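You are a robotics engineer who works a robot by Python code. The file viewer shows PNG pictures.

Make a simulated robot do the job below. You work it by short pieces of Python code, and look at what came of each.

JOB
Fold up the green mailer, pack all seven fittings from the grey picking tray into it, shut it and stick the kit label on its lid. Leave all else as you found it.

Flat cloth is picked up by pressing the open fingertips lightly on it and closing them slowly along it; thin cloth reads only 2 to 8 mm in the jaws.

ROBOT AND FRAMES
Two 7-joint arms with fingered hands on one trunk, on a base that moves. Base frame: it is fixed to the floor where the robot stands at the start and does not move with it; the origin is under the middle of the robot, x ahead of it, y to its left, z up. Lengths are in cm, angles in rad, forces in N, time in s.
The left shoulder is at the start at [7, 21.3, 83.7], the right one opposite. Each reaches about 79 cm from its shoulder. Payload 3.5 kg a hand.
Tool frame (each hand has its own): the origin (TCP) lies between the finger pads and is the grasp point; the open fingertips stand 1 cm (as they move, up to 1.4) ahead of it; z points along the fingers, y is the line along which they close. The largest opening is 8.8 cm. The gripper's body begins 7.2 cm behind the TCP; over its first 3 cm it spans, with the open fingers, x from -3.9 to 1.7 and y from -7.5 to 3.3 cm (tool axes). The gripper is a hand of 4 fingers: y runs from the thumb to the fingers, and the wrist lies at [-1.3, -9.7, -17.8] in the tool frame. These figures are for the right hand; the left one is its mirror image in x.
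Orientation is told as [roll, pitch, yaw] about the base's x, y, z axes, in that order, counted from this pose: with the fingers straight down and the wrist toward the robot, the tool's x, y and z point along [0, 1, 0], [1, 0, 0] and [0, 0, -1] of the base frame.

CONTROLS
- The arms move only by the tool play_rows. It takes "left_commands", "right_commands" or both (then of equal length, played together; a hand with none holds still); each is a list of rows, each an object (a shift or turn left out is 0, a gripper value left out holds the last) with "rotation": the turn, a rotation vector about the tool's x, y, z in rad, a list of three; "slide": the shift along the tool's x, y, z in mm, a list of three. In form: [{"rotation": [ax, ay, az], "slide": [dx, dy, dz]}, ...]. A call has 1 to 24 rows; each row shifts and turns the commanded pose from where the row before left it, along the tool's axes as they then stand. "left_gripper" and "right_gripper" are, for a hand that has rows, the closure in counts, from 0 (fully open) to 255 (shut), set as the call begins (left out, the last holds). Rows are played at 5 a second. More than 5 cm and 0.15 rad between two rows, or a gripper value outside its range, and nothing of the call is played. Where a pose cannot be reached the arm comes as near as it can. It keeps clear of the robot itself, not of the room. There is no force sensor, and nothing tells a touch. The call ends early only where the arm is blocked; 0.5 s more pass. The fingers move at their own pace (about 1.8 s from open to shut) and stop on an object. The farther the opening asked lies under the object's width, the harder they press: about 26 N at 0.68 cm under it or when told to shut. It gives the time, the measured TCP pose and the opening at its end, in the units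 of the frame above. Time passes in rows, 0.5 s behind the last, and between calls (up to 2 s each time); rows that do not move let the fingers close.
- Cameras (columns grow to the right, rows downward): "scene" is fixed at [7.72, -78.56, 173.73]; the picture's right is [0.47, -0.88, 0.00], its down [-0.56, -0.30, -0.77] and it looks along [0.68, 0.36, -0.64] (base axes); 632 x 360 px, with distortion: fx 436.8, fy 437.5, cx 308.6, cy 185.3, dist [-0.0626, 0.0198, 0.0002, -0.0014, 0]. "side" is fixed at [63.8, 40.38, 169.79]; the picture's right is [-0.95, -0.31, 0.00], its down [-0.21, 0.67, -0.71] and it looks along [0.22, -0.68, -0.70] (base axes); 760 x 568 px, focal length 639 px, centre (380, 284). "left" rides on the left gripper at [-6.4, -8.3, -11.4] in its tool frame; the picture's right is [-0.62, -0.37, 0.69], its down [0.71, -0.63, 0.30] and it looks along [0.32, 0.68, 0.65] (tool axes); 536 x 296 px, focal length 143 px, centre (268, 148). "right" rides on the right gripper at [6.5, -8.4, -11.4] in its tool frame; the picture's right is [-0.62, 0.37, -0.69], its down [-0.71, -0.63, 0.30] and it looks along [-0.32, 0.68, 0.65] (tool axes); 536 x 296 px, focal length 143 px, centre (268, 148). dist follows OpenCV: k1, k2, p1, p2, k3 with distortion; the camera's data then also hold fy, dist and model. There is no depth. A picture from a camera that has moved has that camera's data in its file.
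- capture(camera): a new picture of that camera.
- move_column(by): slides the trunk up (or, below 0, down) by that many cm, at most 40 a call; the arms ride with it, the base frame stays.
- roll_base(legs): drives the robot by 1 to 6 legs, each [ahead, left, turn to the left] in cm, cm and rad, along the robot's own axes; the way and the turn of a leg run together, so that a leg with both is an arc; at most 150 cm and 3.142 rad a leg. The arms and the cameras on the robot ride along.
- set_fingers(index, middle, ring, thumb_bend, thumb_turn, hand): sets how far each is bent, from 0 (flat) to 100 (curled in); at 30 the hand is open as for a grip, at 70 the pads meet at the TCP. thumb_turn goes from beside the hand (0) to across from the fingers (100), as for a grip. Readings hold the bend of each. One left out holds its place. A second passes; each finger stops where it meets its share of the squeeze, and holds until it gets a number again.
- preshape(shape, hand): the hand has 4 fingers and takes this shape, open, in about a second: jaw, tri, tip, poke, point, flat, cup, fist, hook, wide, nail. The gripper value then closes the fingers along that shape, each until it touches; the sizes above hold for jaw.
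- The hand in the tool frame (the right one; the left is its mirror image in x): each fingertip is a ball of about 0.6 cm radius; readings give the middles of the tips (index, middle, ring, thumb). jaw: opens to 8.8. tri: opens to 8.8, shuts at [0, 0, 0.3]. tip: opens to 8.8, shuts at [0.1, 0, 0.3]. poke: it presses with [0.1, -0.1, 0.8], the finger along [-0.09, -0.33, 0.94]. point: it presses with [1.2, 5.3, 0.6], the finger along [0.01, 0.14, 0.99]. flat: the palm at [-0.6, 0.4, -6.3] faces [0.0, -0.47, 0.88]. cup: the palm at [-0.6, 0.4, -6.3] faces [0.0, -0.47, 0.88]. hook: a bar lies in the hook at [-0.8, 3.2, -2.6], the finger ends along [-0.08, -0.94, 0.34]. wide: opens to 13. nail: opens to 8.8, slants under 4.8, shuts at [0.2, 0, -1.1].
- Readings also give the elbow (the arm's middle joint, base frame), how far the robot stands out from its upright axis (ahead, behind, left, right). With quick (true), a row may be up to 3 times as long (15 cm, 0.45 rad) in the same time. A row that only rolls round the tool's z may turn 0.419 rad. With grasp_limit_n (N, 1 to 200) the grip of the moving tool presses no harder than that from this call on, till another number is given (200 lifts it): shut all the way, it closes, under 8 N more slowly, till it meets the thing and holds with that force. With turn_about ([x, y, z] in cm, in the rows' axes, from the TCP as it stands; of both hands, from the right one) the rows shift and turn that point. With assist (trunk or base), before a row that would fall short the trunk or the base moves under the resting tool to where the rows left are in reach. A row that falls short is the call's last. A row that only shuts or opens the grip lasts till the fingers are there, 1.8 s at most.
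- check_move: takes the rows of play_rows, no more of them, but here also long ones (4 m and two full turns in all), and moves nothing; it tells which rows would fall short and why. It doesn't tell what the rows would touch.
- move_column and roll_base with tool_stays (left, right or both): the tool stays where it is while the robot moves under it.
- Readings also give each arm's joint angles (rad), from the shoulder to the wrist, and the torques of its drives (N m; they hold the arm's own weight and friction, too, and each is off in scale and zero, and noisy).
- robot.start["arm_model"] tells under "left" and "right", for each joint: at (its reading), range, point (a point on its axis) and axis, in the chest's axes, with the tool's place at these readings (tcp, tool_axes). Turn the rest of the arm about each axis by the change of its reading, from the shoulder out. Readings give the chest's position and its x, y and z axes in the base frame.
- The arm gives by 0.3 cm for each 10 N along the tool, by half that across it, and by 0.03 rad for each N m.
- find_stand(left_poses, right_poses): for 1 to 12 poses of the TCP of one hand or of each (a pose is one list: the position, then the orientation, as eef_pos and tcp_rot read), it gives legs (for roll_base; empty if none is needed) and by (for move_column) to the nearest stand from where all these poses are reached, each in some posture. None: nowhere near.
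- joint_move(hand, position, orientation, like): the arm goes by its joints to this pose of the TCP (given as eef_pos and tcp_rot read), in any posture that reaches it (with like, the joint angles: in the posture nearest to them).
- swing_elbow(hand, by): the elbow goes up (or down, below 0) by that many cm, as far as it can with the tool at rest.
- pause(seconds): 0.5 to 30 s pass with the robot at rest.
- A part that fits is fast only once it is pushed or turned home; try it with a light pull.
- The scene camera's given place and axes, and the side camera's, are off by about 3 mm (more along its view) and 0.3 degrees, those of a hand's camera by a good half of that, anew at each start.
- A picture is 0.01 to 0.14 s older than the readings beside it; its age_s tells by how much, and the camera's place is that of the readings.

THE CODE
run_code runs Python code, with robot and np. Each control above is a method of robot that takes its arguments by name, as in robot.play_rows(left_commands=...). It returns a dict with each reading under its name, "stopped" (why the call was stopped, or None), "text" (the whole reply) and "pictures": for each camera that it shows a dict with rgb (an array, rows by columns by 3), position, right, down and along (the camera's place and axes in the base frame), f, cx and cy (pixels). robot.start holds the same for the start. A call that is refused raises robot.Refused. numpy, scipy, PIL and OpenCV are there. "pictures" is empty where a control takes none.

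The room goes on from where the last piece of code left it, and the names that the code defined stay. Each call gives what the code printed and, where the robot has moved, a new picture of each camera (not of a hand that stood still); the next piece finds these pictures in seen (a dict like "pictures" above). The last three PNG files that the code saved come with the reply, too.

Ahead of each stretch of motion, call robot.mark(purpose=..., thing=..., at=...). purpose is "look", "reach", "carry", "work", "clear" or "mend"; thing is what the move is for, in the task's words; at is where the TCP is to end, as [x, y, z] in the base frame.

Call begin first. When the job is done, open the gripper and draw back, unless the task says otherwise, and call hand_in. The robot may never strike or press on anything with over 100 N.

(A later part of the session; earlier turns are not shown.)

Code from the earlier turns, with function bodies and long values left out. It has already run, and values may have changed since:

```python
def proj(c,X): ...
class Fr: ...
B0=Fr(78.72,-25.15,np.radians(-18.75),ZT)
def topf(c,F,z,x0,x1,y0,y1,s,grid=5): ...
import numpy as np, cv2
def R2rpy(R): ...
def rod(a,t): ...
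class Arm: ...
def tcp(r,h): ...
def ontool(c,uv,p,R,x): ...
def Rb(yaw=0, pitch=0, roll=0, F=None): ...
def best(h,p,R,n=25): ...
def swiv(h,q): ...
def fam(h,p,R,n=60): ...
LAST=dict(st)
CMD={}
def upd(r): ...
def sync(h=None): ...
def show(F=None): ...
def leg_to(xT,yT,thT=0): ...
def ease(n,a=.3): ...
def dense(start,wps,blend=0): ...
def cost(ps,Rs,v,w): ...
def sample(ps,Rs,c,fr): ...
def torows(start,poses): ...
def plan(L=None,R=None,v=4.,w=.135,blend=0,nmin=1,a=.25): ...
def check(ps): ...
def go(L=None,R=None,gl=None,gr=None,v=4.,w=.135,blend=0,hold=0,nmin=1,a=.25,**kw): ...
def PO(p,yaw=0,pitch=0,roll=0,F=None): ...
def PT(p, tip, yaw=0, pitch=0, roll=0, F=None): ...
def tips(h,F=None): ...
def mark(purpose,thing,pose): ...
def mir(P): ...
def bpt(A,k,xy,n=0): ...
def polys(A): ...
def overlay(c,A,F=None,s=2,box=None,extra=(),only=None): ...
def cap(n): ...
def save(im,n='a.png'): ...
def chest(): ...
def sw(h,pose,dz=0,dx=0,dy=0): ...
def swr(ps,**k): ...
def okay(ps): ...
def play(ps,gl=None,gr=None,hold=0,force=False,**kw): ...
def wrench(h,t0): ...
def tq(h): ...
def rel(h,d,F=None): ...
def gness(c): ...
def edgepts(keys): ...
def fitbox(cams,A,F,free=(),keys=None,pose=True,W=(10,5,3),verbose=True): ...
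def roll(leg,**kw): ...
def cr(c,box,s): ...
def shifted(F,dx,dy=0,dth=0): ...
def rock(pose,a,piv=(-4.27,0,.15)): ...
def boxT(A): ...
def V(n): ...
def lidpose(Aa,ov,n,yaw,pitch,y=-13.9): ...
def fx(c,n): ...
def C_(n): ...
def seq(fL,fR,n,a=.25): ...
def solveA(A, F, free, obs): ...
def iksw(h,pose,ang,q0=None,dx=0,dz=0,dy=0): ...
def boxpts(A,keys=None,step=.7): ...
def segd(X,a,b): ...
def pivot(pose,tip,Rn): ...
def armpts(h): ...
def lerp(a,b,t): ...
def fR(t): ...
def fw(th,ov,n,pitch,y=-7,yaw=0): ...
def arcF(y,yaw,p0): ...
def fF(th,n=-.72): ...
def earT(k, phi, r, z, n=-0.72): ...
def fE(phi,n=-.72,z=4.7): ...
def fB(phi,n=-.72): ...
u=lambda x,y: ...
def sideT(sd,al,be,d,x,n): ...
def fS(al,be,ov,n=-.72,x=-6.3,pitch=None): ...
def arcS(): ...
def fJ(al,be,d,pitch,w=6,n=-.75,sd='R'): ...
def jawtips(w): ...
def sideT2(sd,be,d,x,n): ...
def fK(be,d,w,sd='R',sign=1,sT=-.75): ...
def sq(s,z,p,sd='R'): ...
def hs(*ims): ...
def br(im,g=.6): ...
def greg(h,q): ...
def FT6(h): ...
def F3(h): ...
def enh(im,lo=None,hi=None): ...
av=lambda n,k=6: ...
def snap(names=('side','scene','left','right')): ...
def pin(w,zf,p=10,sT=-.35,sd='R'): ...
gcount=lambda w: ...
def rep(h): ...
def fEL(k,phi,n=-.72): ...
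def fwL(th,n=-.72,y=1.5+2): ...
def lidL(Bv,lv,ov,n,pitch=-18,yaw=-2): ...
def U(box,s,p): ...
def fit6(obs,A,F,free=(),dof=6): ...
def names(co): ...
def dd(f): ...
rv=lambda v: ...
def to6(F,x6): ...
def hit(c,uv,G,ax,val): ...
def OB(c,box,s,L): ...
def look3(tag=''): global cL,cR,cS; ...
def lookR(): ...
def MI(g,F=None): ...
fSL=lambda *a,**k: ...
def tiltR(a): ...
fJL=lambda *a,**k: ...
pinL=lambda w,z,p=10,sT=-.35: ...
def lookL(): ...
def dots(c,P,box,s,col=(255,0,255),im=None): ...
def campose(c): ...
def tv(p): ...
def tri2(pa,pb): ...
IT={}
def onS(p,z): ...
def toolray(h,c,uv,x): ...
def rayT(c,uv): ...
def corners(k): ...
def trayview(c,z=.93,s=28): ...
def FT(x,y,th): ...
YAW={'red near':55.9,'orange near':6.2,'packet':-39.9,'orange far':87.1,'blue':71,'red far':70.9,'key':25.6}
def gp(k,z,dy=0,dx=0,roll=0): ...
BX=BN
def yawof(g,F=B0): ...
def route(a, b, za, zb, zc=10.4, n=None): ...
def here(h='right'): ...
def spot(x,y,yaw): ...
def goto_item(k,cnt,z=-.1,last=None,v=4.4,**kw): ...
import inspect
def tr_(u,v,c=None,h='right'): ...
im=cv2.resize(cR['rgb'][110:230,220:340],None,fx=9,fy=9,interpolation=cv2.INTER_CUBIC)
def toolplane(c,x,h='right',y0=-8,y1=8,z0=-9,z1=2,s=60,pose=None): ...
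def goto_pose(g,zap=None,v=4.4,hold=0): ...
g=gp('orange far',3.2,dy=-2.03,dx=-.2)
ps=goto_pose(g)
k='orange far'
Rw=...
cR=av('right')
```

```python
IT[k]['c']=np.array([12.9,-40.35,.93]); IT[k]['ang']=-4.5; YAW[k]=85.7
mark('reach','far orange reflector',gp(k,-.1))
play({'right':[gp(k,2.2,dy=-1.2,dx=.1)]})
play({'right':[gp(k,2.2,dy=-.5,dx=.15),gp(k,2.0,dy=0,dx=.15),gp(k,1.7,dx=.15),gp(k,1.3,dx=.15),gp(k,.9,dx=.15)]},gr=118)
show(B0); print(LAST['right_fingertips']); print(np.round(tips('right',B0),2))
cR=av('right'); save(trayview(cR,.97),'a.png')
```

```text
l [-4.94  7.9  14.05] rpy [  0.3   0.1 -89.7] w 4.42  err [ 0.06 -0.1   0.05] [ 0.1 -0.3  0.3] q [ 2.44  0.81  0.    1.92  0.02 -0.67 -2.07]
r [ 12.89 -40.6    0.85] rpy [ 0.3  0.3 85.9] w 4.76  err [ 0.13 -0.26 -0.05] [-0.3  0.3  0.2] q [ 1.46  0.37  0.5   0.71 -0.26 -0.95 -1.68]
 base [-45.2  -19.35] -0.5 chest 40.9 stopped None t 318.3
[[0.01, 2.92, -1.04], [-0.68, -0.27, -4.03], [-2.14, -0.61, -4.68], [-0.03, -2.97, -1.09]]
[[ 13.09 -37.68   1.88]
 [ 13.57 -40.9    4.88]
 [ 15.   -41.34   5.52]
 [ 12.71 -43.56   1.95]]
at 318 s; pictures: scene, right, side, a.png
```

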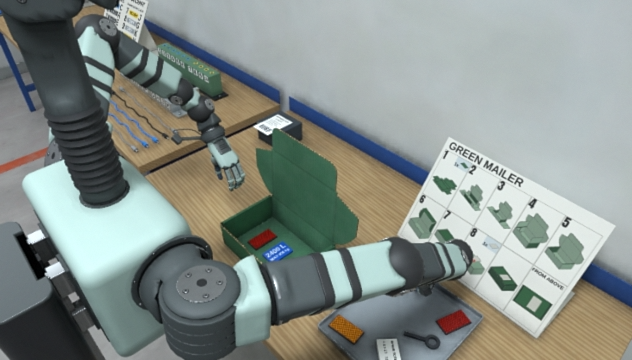

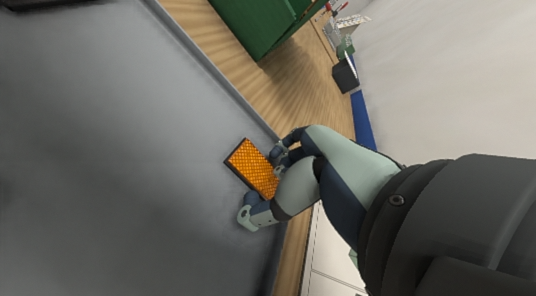

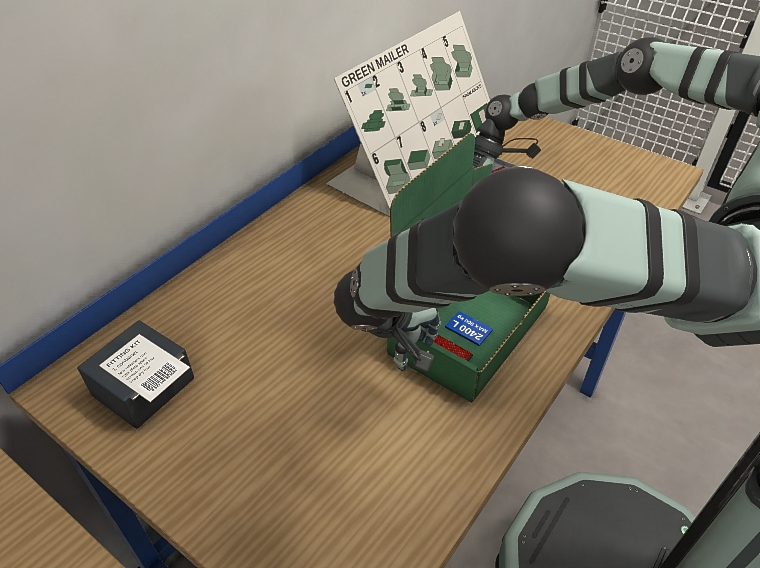

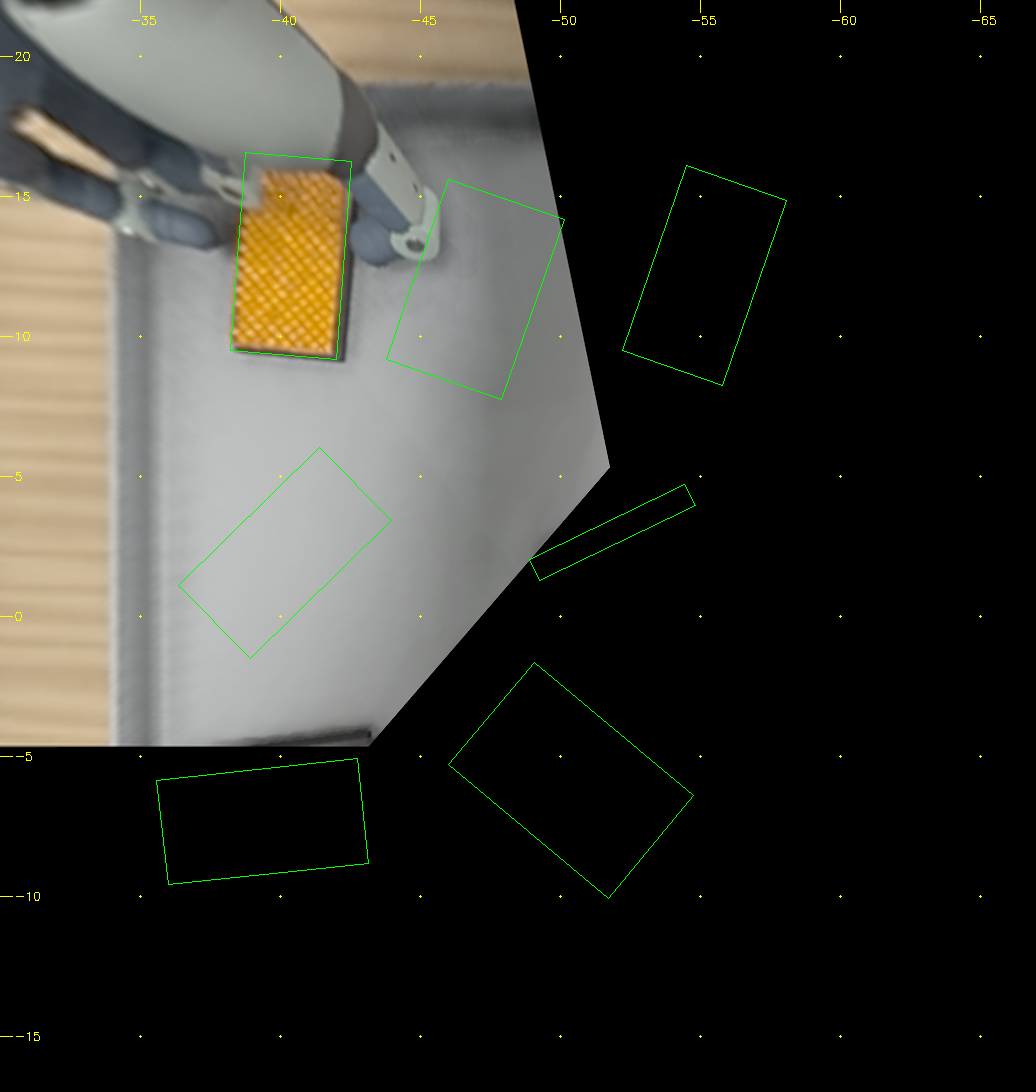

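```python
def pinch(k,thing,wlo,whi,pre=None,lift=(.5,1.3,2.1,2.9),**kw):
    if pre: play({'right':pre}); print('down',np.round(B0.l(tcp(LAST,'right')[0]),2),np.round(tips('right',B0)[[0,3]],2).tolist())
    play({'right':[CMD['right']]},gr=255,hold=1,grasp_limit_n=5)
    print('shut',LAST['right_grip_width'],np.round(B0.l(tcp(LAST,'right')[0]),2),np.round(tips('right',B0)[[0,3]],2).tolist())
    if wlo<LAST['right_grip_width']<whi:
        mark('carry',thing,gp(k,lift[-1],**kw))
        play({'right':[gp(k,z,**kw) for z in lift]})
        print('up',LAST['right_grip_width'],LAST['right_fingertips'])
mark('reach','far orange reflector',gp(k,-.2))
pinch(k,'far orange reflector',3.2,4.0,pre=[gp(k,.3,dy=.15,dx=.15),gp(k,-.2,dy=.15,dx=.15)],dy=.15,dx=.15)
cR=av('right'); save(cv2.resize(cR['rgb'][90:290,170:370],None,fx=5,fy=5,interpolation=cv2.INTER_CUBIC),'b.png')
```

```text
down [ 12.96 -40.46   0.03] [[13.17, -37.54, 1.05], [12.62, -43.42, 1.2]]
shut 3.73 [ 13.07 -40.24   0.  ] [[13.2, -37.92, 1.12], [12.76, -42.7, 1.05]]
up 3.48 [[0.04, 2.33, -1.12], [-0.7, -0.32, -4.71], [-2.18, -0.5, -5.26], [0.13, -2.47, -1.06]]
at 321 s; pictures: scene, right, side, b.png
```

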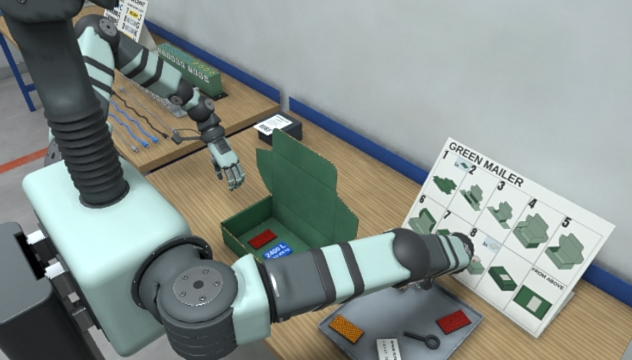

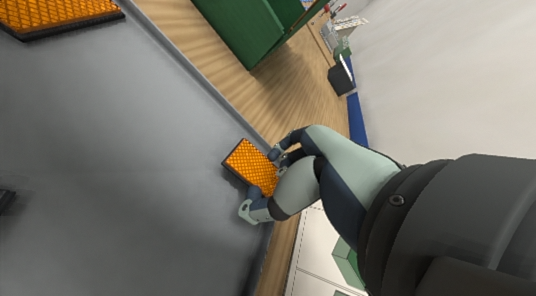

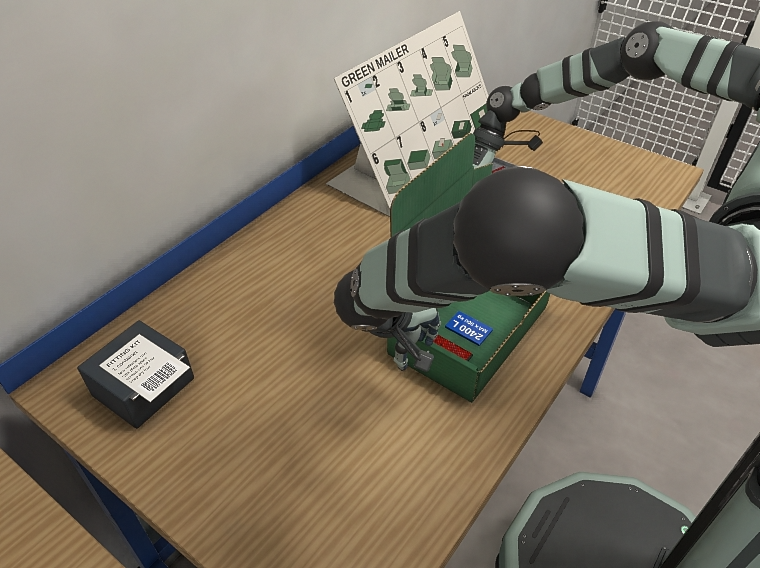

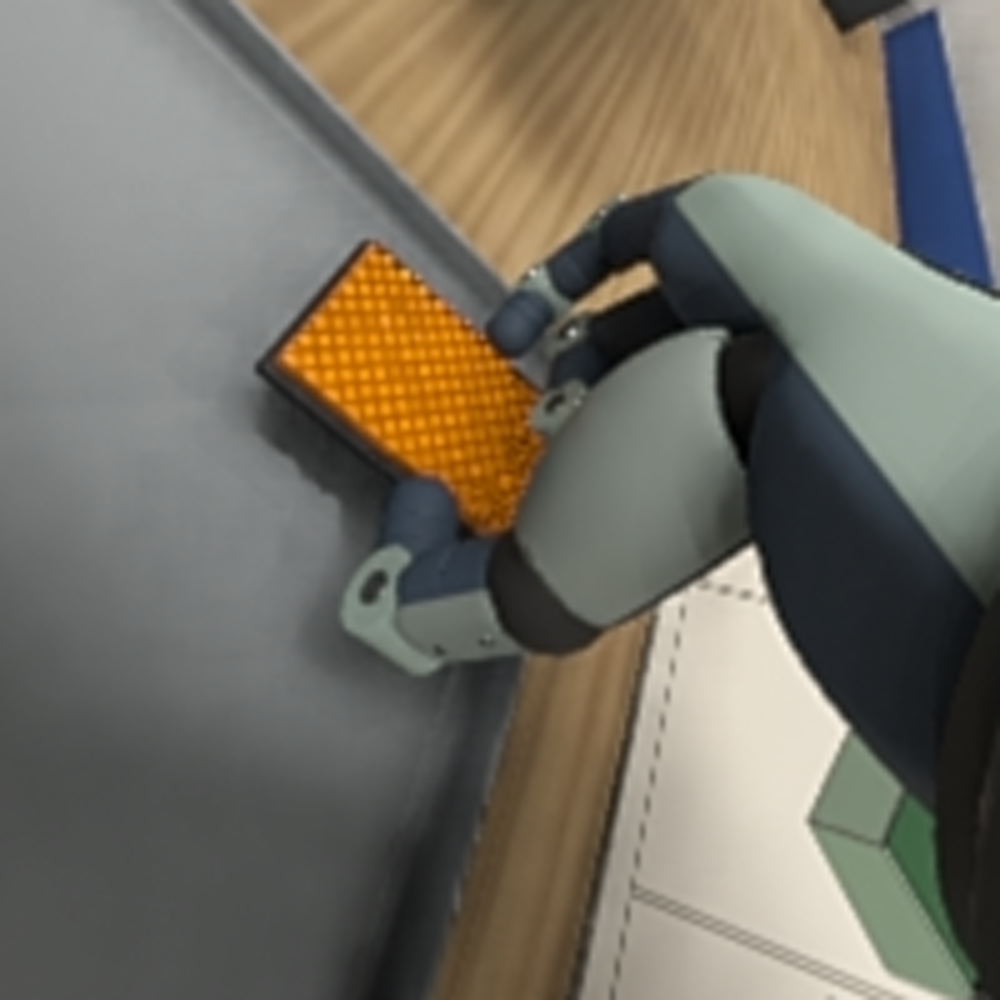

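```python
a,za=here()
Rw=route(a,spot(.3,6.75,90),za,1.9)+[PO((.3,6.75,.8),90,0,0,BX)]
ps=plan(None,Rw,v=3.6,blend=3)
print(len(ps['right']))
mark('carry','far orange reflector',ps['right'][-1])
play(ps)
show(BX)
cR=av('right'); save(cv2.resize(cR['rgb'][60:296,120:420],None,fx=4,fy=4,interpolation=cv2.INTER_CUBIC),'b.png')
```

```text
19
l [-1.15 19.97 14.05] rpy [  0.3   0.1 -89.7] w 4.42  err [-0.15 -0.03  0.05] [ 0.1 -0.3  0.3] q [ 2.43  0.81  0.01  1.92  0.02 -0.66 -2.07]
r [0.35 6.62 0.93] rpy [-0.1 -0.1 89.8] w 3.47  err [ 0.05 -0.13  0.13] [ 0.1 -0.1 -0.2] q [ 1.66 -0.21  0.62  1.36 -0.03 -0.15 -1.35]
 base [-45.2  -19.35] -0.5 chest 41.0 stopped None t 325.5
at 326 s; pictures: scene, right, side, b.png
```

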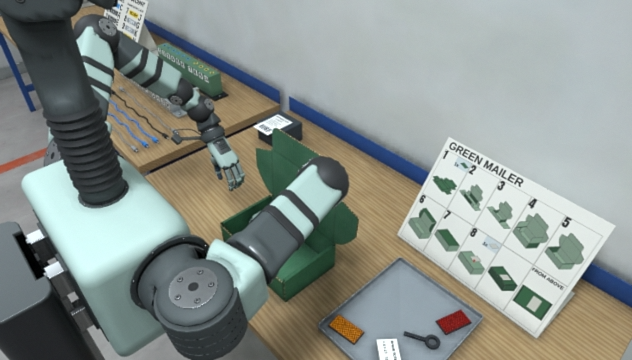

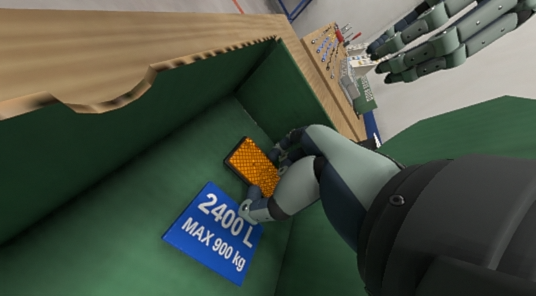

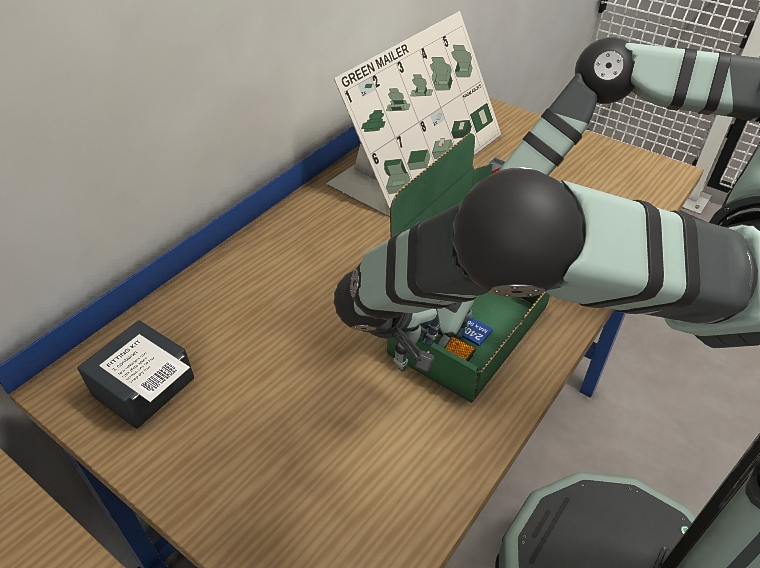

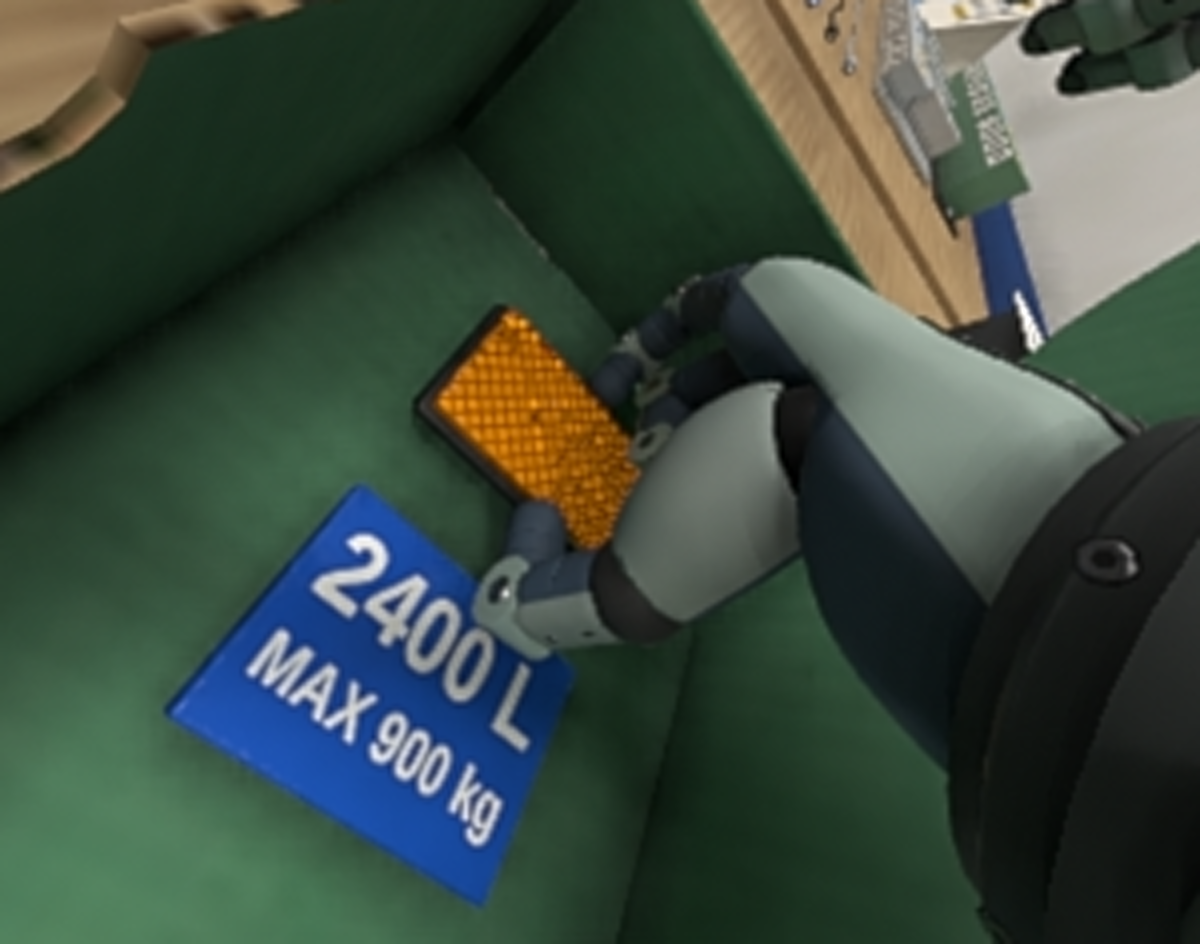

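```python
k='red far'
def leave(dz=(.15,.8)):
    return [rel('right',(0,0,z)) for z in dz]
def goto_pose2(g,v=4.4,dz=(.15,.8),dy=0):
    a,za=here(); c_=B0.l(g[0]); L_=leave(dz); keep=CMD['right']
    a=(a[0],a[1]+dy,a[2])
    Rw=route(a,(c_[0],c_[1],yawof(g)),za+dz[-1],c_[2])
    CMD['right']=L_[-1]
    try: ps=plan(None,Rw,v=v,blend=2.5)
    finally: CMD['right']=keep
    ps['right']=L_+ps['right']
    return ps
g=gp(k,3.2,dy=2.05,dx=.1)
ps=goto_pose2(g,dy=-1.0)
for p in ps['right']: print(np.round(B0.l(p[0]),2), round(yawof(p),1))
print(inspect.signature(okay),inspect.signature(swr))
ps2={'right':ps['right']+[gp(k,1.3,dy=2.05),gp(k,1.3,dy=4,dx=.7),gp(k,-.2,dy=1.5,dx=.3)]}
print(okay(ps2))
```

```text
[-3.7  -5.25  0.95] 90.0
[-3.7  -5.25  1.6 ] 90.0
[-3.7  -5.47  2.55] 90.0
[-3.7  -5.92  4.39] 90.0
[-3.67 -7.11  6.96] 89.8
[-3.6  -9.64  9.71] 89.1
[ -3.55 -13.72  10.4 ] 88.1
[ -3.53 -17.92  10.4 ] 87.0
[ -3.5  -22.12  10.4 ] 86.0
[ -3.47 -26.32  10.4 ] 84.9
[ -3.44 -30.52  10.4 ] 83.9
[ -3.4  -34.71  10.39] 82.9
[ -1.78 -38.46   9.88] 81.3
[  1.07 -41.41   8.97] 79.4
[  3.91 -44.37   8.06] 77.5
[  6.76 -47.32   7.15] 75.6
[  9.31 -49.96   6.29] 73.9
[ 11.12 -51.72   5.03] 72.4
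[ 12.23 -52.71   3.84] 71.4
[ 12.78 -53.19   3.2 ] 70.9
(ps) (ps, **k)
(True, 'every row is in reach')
at 326 s; pictures: scene, side
```

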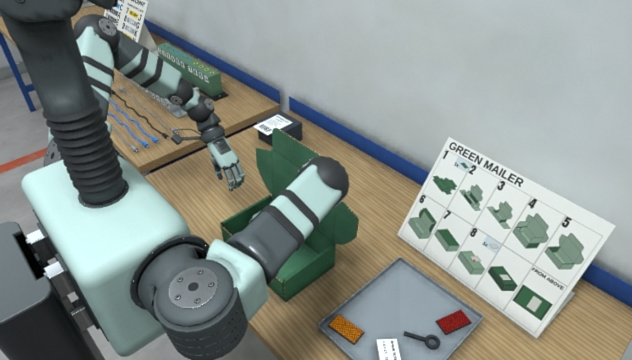

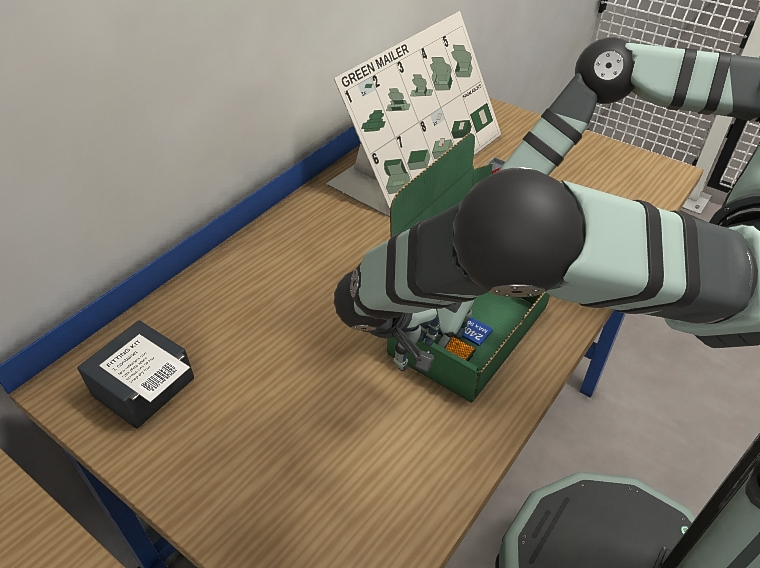

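```python
ps['right'][0]=rel('right',(0,-.2,.15)); ps['right'][1]=rel('right',(0,-.45,.8)); ps['right'][2]=rel('right',(0,-.65,1.9))
mark('reach','far red reflector',gp(k,1.3,dy=2.05))
play(ps,gr=0)
show(B0); print(LAST['right_fingertips']); print(np.round(tips('right',B0),2))
cR=av('right'); save(trayview(cR,.97),'a.png'); cS=av('side'); save(cv2.resize(cS['rgb'][270:420,380:560],None,fx=6,fy=6,interpolation=cv2.INTER_CUBIC),'b.png')
```

```text
l [-5.13  7.88 14.07] rpy [  0.3   0.2 -89.7] w 4.42  err [-0.13 -0.12  0.07] [ 0.2 -0.3  0.3] q [ 2.43  0.81  0.    1.92  0.02 -0.67 -2.07]
r [ 13.05 -53.34   3.09] rpy [ 0.2  0.  70.9] w 8.18  err [ 0.27 -0.14 -0.11] [0.1 0.2 0. ] q [ 1.46  0.59  0.54  0.63 -0.28 -1.01 -1.61]
 base [-45.2  -19.35] -0.5 chest 40.9 stopped None t 330.1
[[0.0, 4.93, 0.13], [-0.64, -0.29, -3.95], [-2.16, -0.64, -4.62], [0.03, -5.08, 0.09]]
[[ 14.66 -48.68   2.96]
 [ 13.57 -53.82   7.04]
 [ 14.89 -54.65   7.7 ]
 [ 11.36 -58.13   3.  ]]
at 335 s; pictures: scene, right, side, a.png, b.png
```

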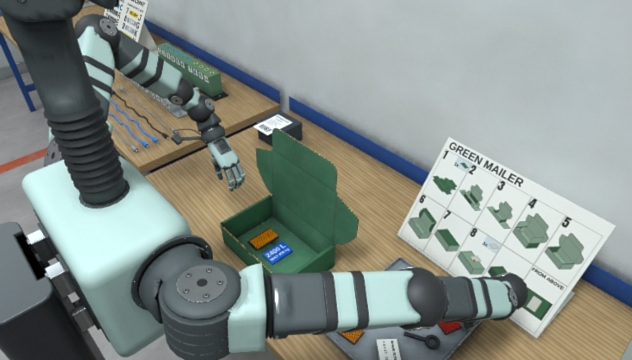

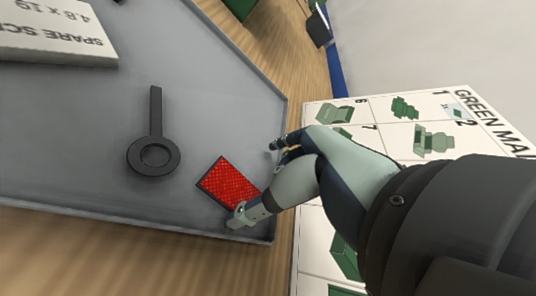

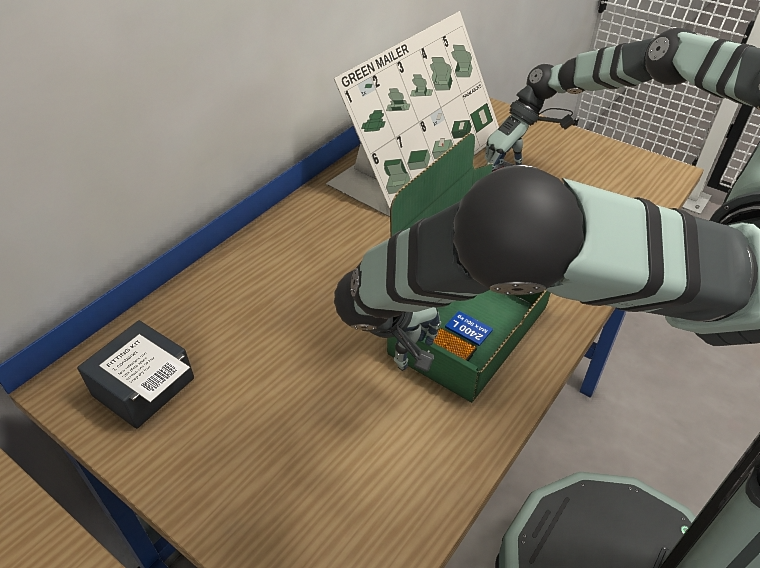

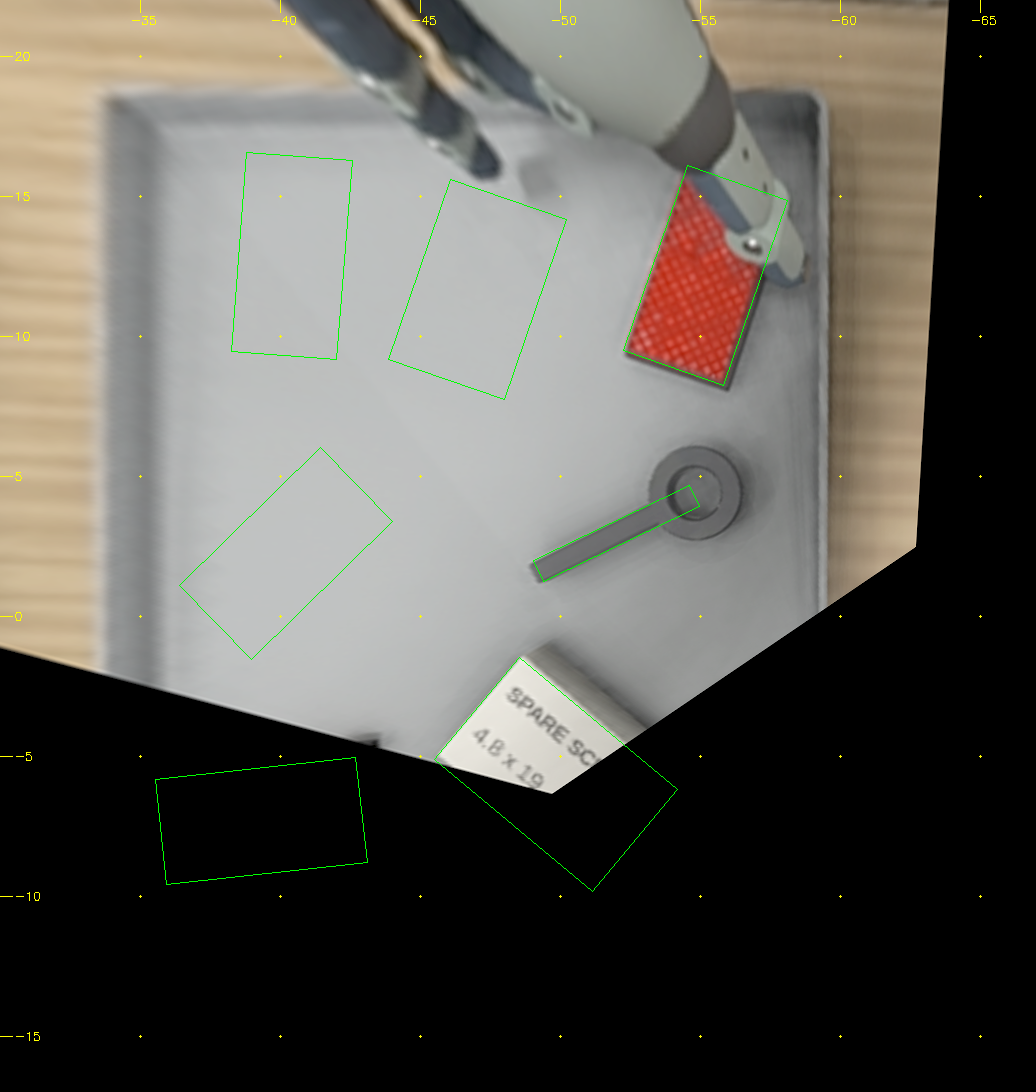

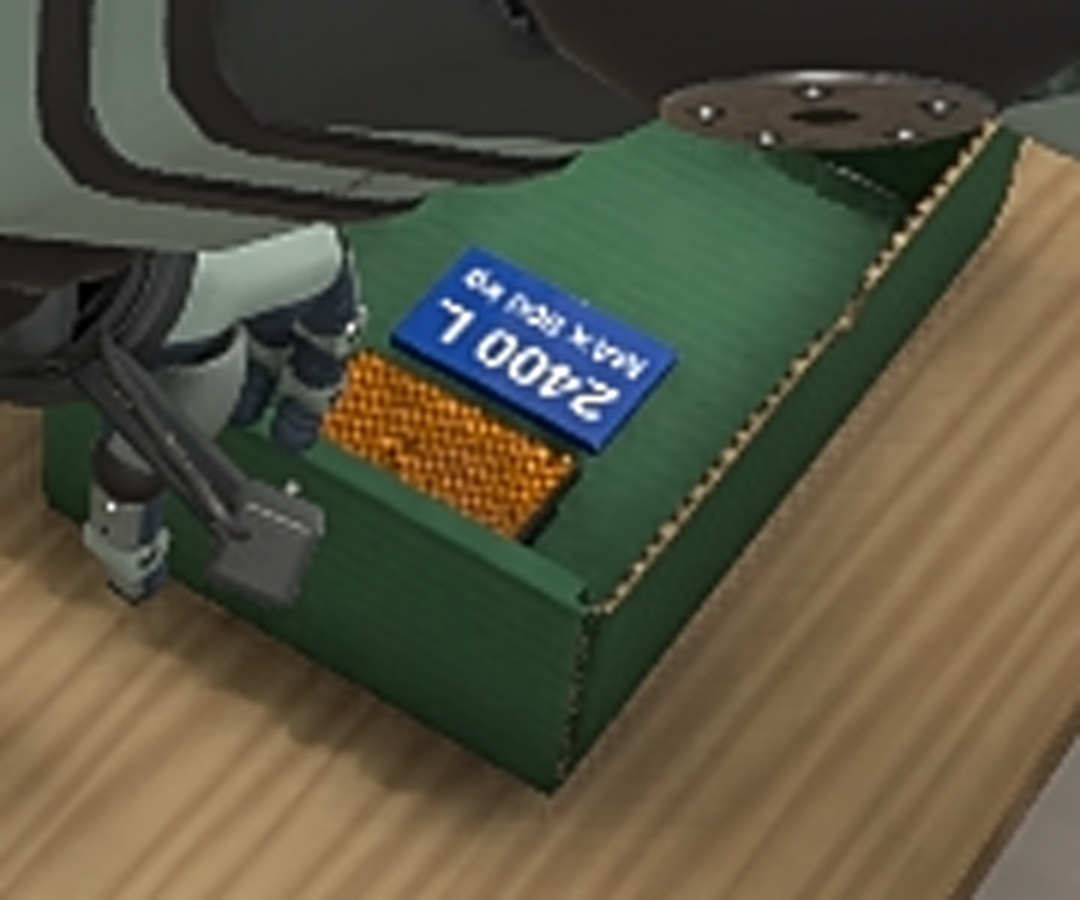

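```python
Rw=[gp(k,2.3,dy=2.15,dx=.25),gp(k,1.55,dy=2.15,dx=.25),gp(k,1.27,dy=2.2,dx=.25),gp(k,1.25,dy=2.8,dx=.4),gp(k,1.25,dy=3.5,dx=.55),gp(k,1.25,dy=4.1,dx=.7),gp(k,1.3,dy=4.1,dx=.7),gp(k,2.2,dy=3.0,dx=.55)]
mark('work','far red reflector',Rw[-2])
play({'right':Rw})
show(B0); print(np.round(tips('right',B0),2))
cR=av('right'); save(trayview(cR,.97),'a.png')
```

```text
l [-5.15  7.86 14.08] rpy [  0.3   0.2 -89.7] w 4.42  err [-0.15 -0.14  0.08] [ 0.2 -0.3  0.3] q [ 2.43  0.81  0.    1.92  0.02 -0.67 -2.07]
r [ 12.6  -52.32   2.12] rpy [ 0.1  0.1 70.9] w 7.57  err [-0.07 -0.17 -0.08] [-0.   0.1  0. ] q [ 1.47  0.59  0.51  0.69 -0.29 -0.95 -1.61]
 base [-45.2  -19.35] -0.5 chest 40.9 stopped None t 337.5
[[ 14.2  -47.66   1.99]
 [ 13.11 -52.8    6.07]
 [ 14.43 -53.63   6.74]
 [ 10.88 -57.04   2.1 ]]
at 339 s; pictures: scene, right, side, a.png
```

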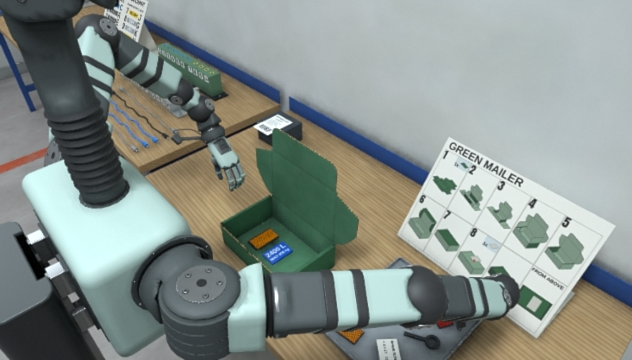

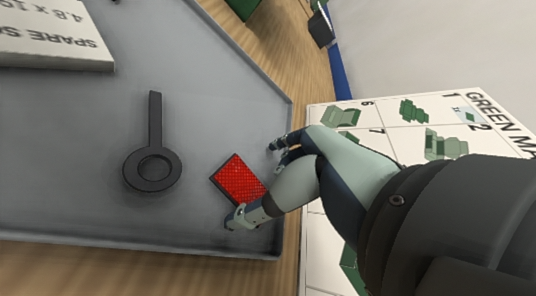

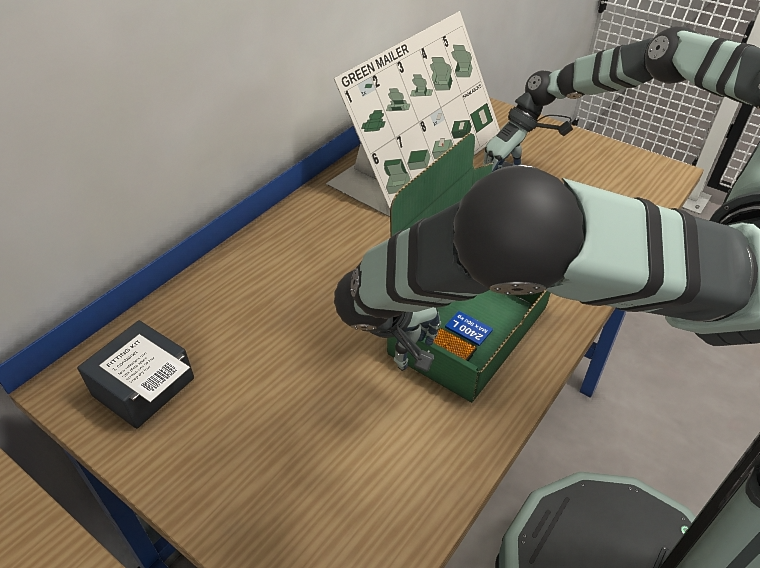

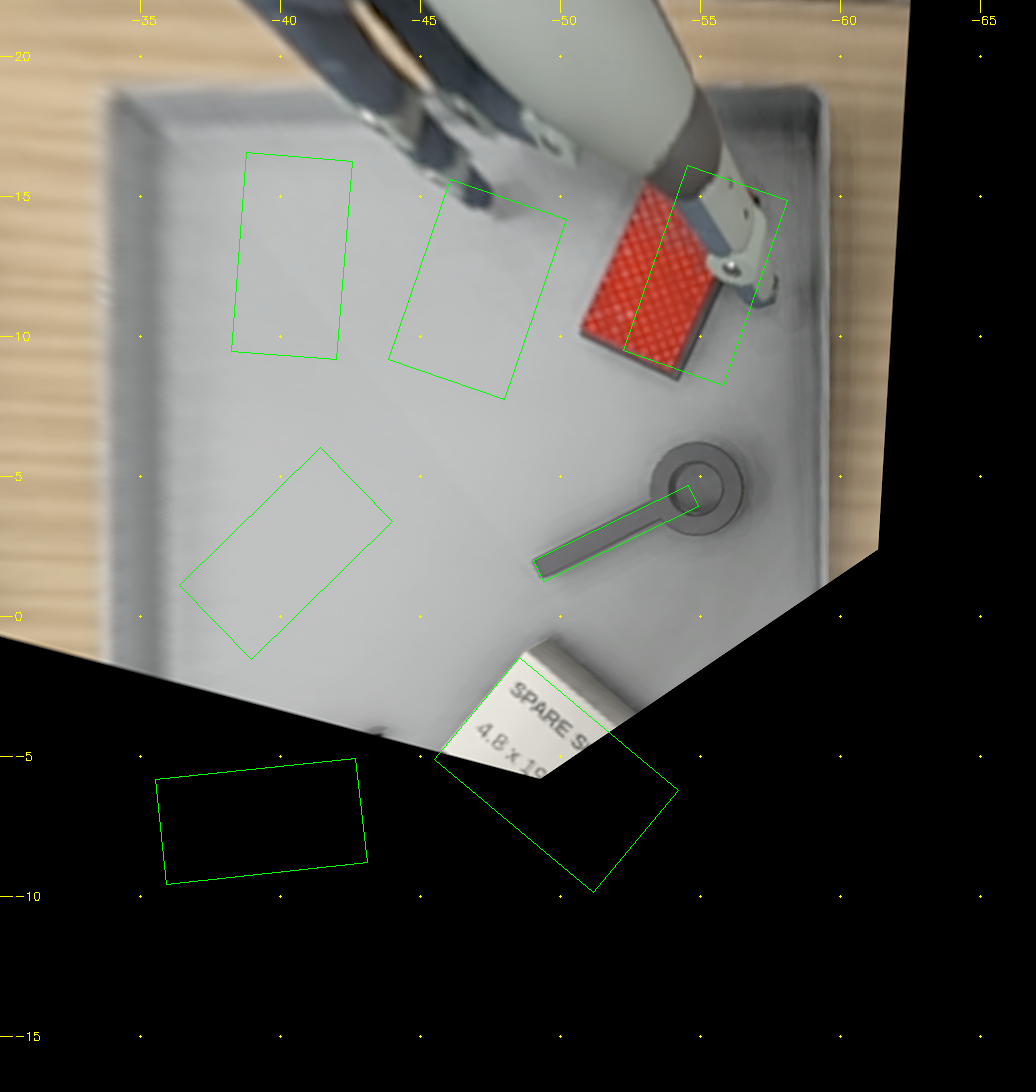

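```python
IT[k]['c']=np.array([12.52,-53.92,.94]); IT[k]['ang']=-24.6; YAW[k]=65.6
Rw=[gp(k,2.2,dy=.8,dx=.1),gp(k,2.0,dy=.15,dx=.1),gp(k,1.7,dy=.1,dx=.1),gp(k,1.3,dy=.1,dx=.1),gp(k,.9,dy=.1,dx=.1)]
ok=okay({'right':Rw+[gp(k,-.25,dy=.1,dx=.1)]}); print(ok)
if ok[0]:
    mark('reach','far red reflector',gp(k,-.2))
    play({'right':Rw},gr=118)
    show(B0); print(LAST['right_fingertips']); print(np.round(tips('right',B0),2))
    cR=av('right'); save(trayview(cR,.97),'a.png')
```

```text
(True, 'every row is in reach')
l [-5.12  7.88 14.06] rpy [  0.3   0.2 -89.7] w 4.42  err [-0.12 -0.12  0.06] [ 0.2 -0.3  0.3] q [ 2.43  0.81  0.    1.92  0.02 -0.67 -2.07]
r [ 12.72 -54.     0.88] rpy [ 0.2  0.2 65.9] w 4.64  err [ 0.25 -0.21 -0.02] [-0.1  0.3  0.3] q [ 1.42  0.61  0.55  0.64 -0.29 -0.93 -1.58]
 base [-45.2  -19.35] -0.5 chest 40.9 stopped None t 343.5
[[0.04, 2.94, -1.11], [-0.64, -0.29, -3.95], [-2.16, -0.64, -4.62], [0.01, -3.06, -1.13]]
[[ 13.89 -51.29   1.98]
 [ 13.21 -54.52   4.83]
 [ 14.45 -55.46   5.49]
 [ 11.47 -56.78   2.02]]
at 344 s; pictures: scene, right, side, a.png
```

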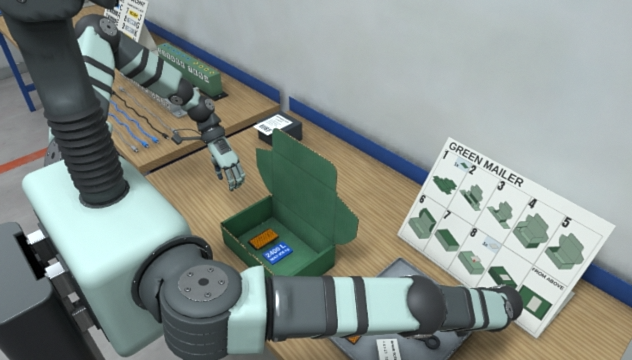

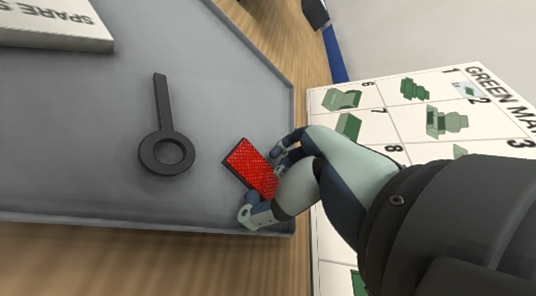

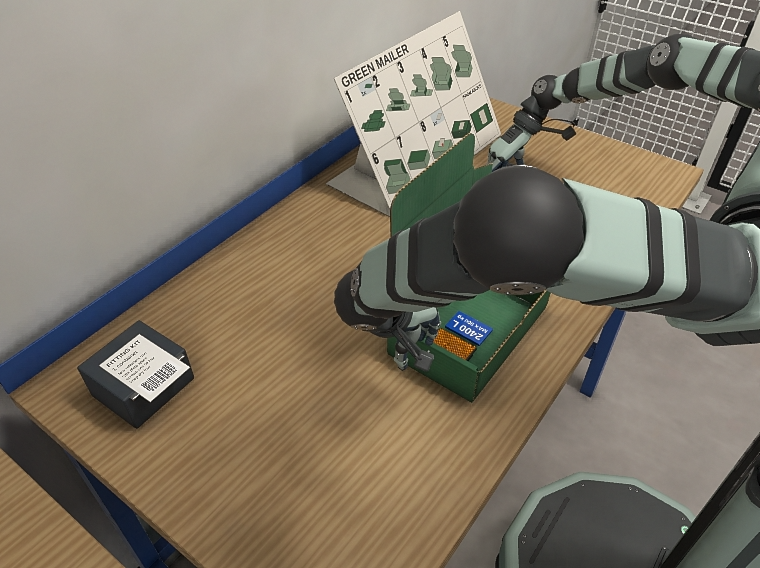

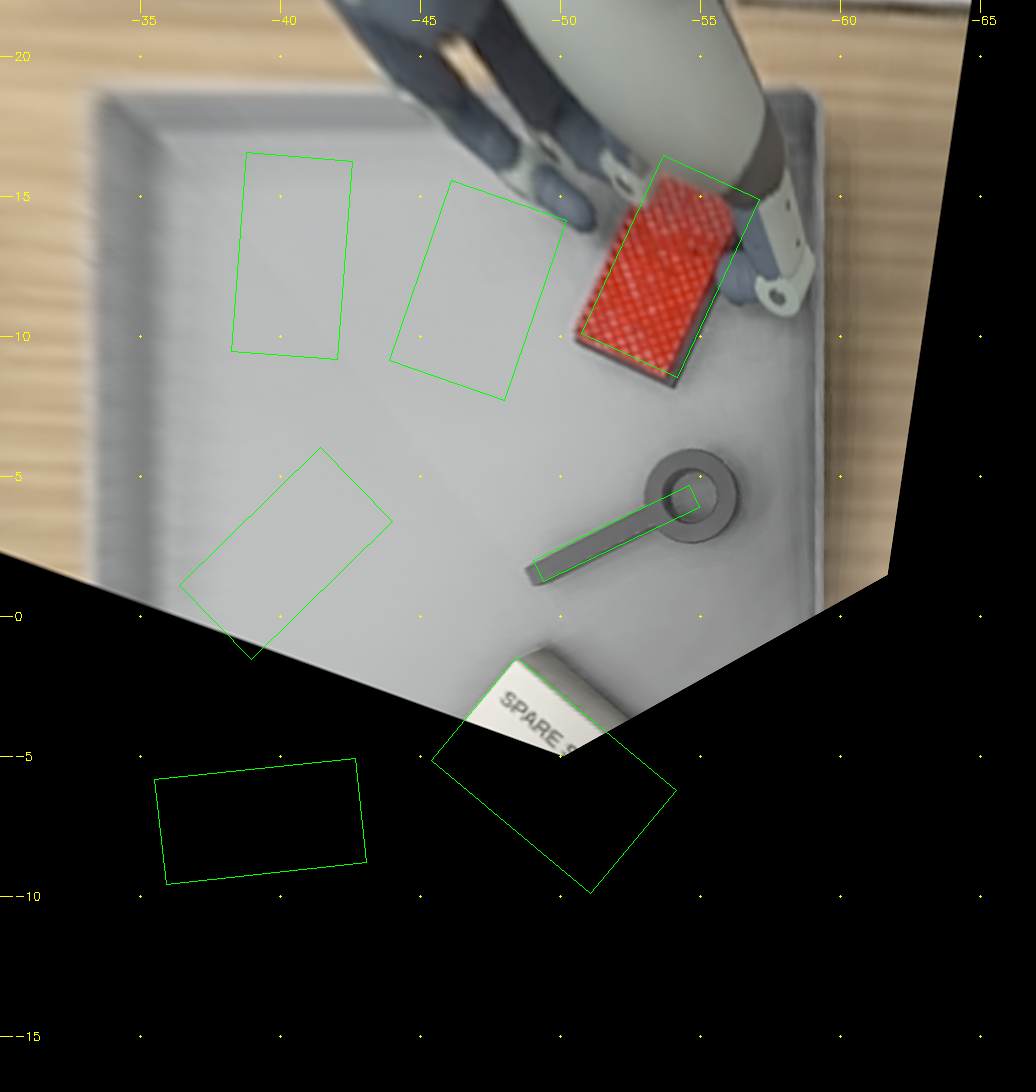

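```python
kw=dict(dy=.2,dx=.55)
pinch(k,'far red reflector',3.2,4.0,pre=[gp(k,.3,**kw),gp(k,-.2,**kw)],**kw)
cR=av('right'); save(cv2.resize(cR['rgb'][90:290,170:370],None,fx=5,fy=5,interpolation=cv2.INTER_CUBIC),'b.png')
cC=av('scene'); save(br(topf(cC,BX,1.0,-10,10,-14,14,36)),'a.png'); cS=av('side'); save(br(topf(cS,BX,1.0,-10,10,-14,14,36)),'c.png')
```

```text
down [ 12.33 -53.64   0.12] [[13.43, -50.89, 1.2], [11.06, -56.43, 1.26]]
shut 3.85 [ 12.32 -53.7    0.04] [[13.1, -51.49, 1.23], [11.2, -55.96, 1.24]]
up 3.37 [[0.08, 2.31, -0.96], [-0.71, -0.2, -4.78], [-2.2, -0.53, -5.32], [0.13, -2.38, -1.02]]
at 347 s; pictures: scene, right, side, b.png, a.png, c.png
```

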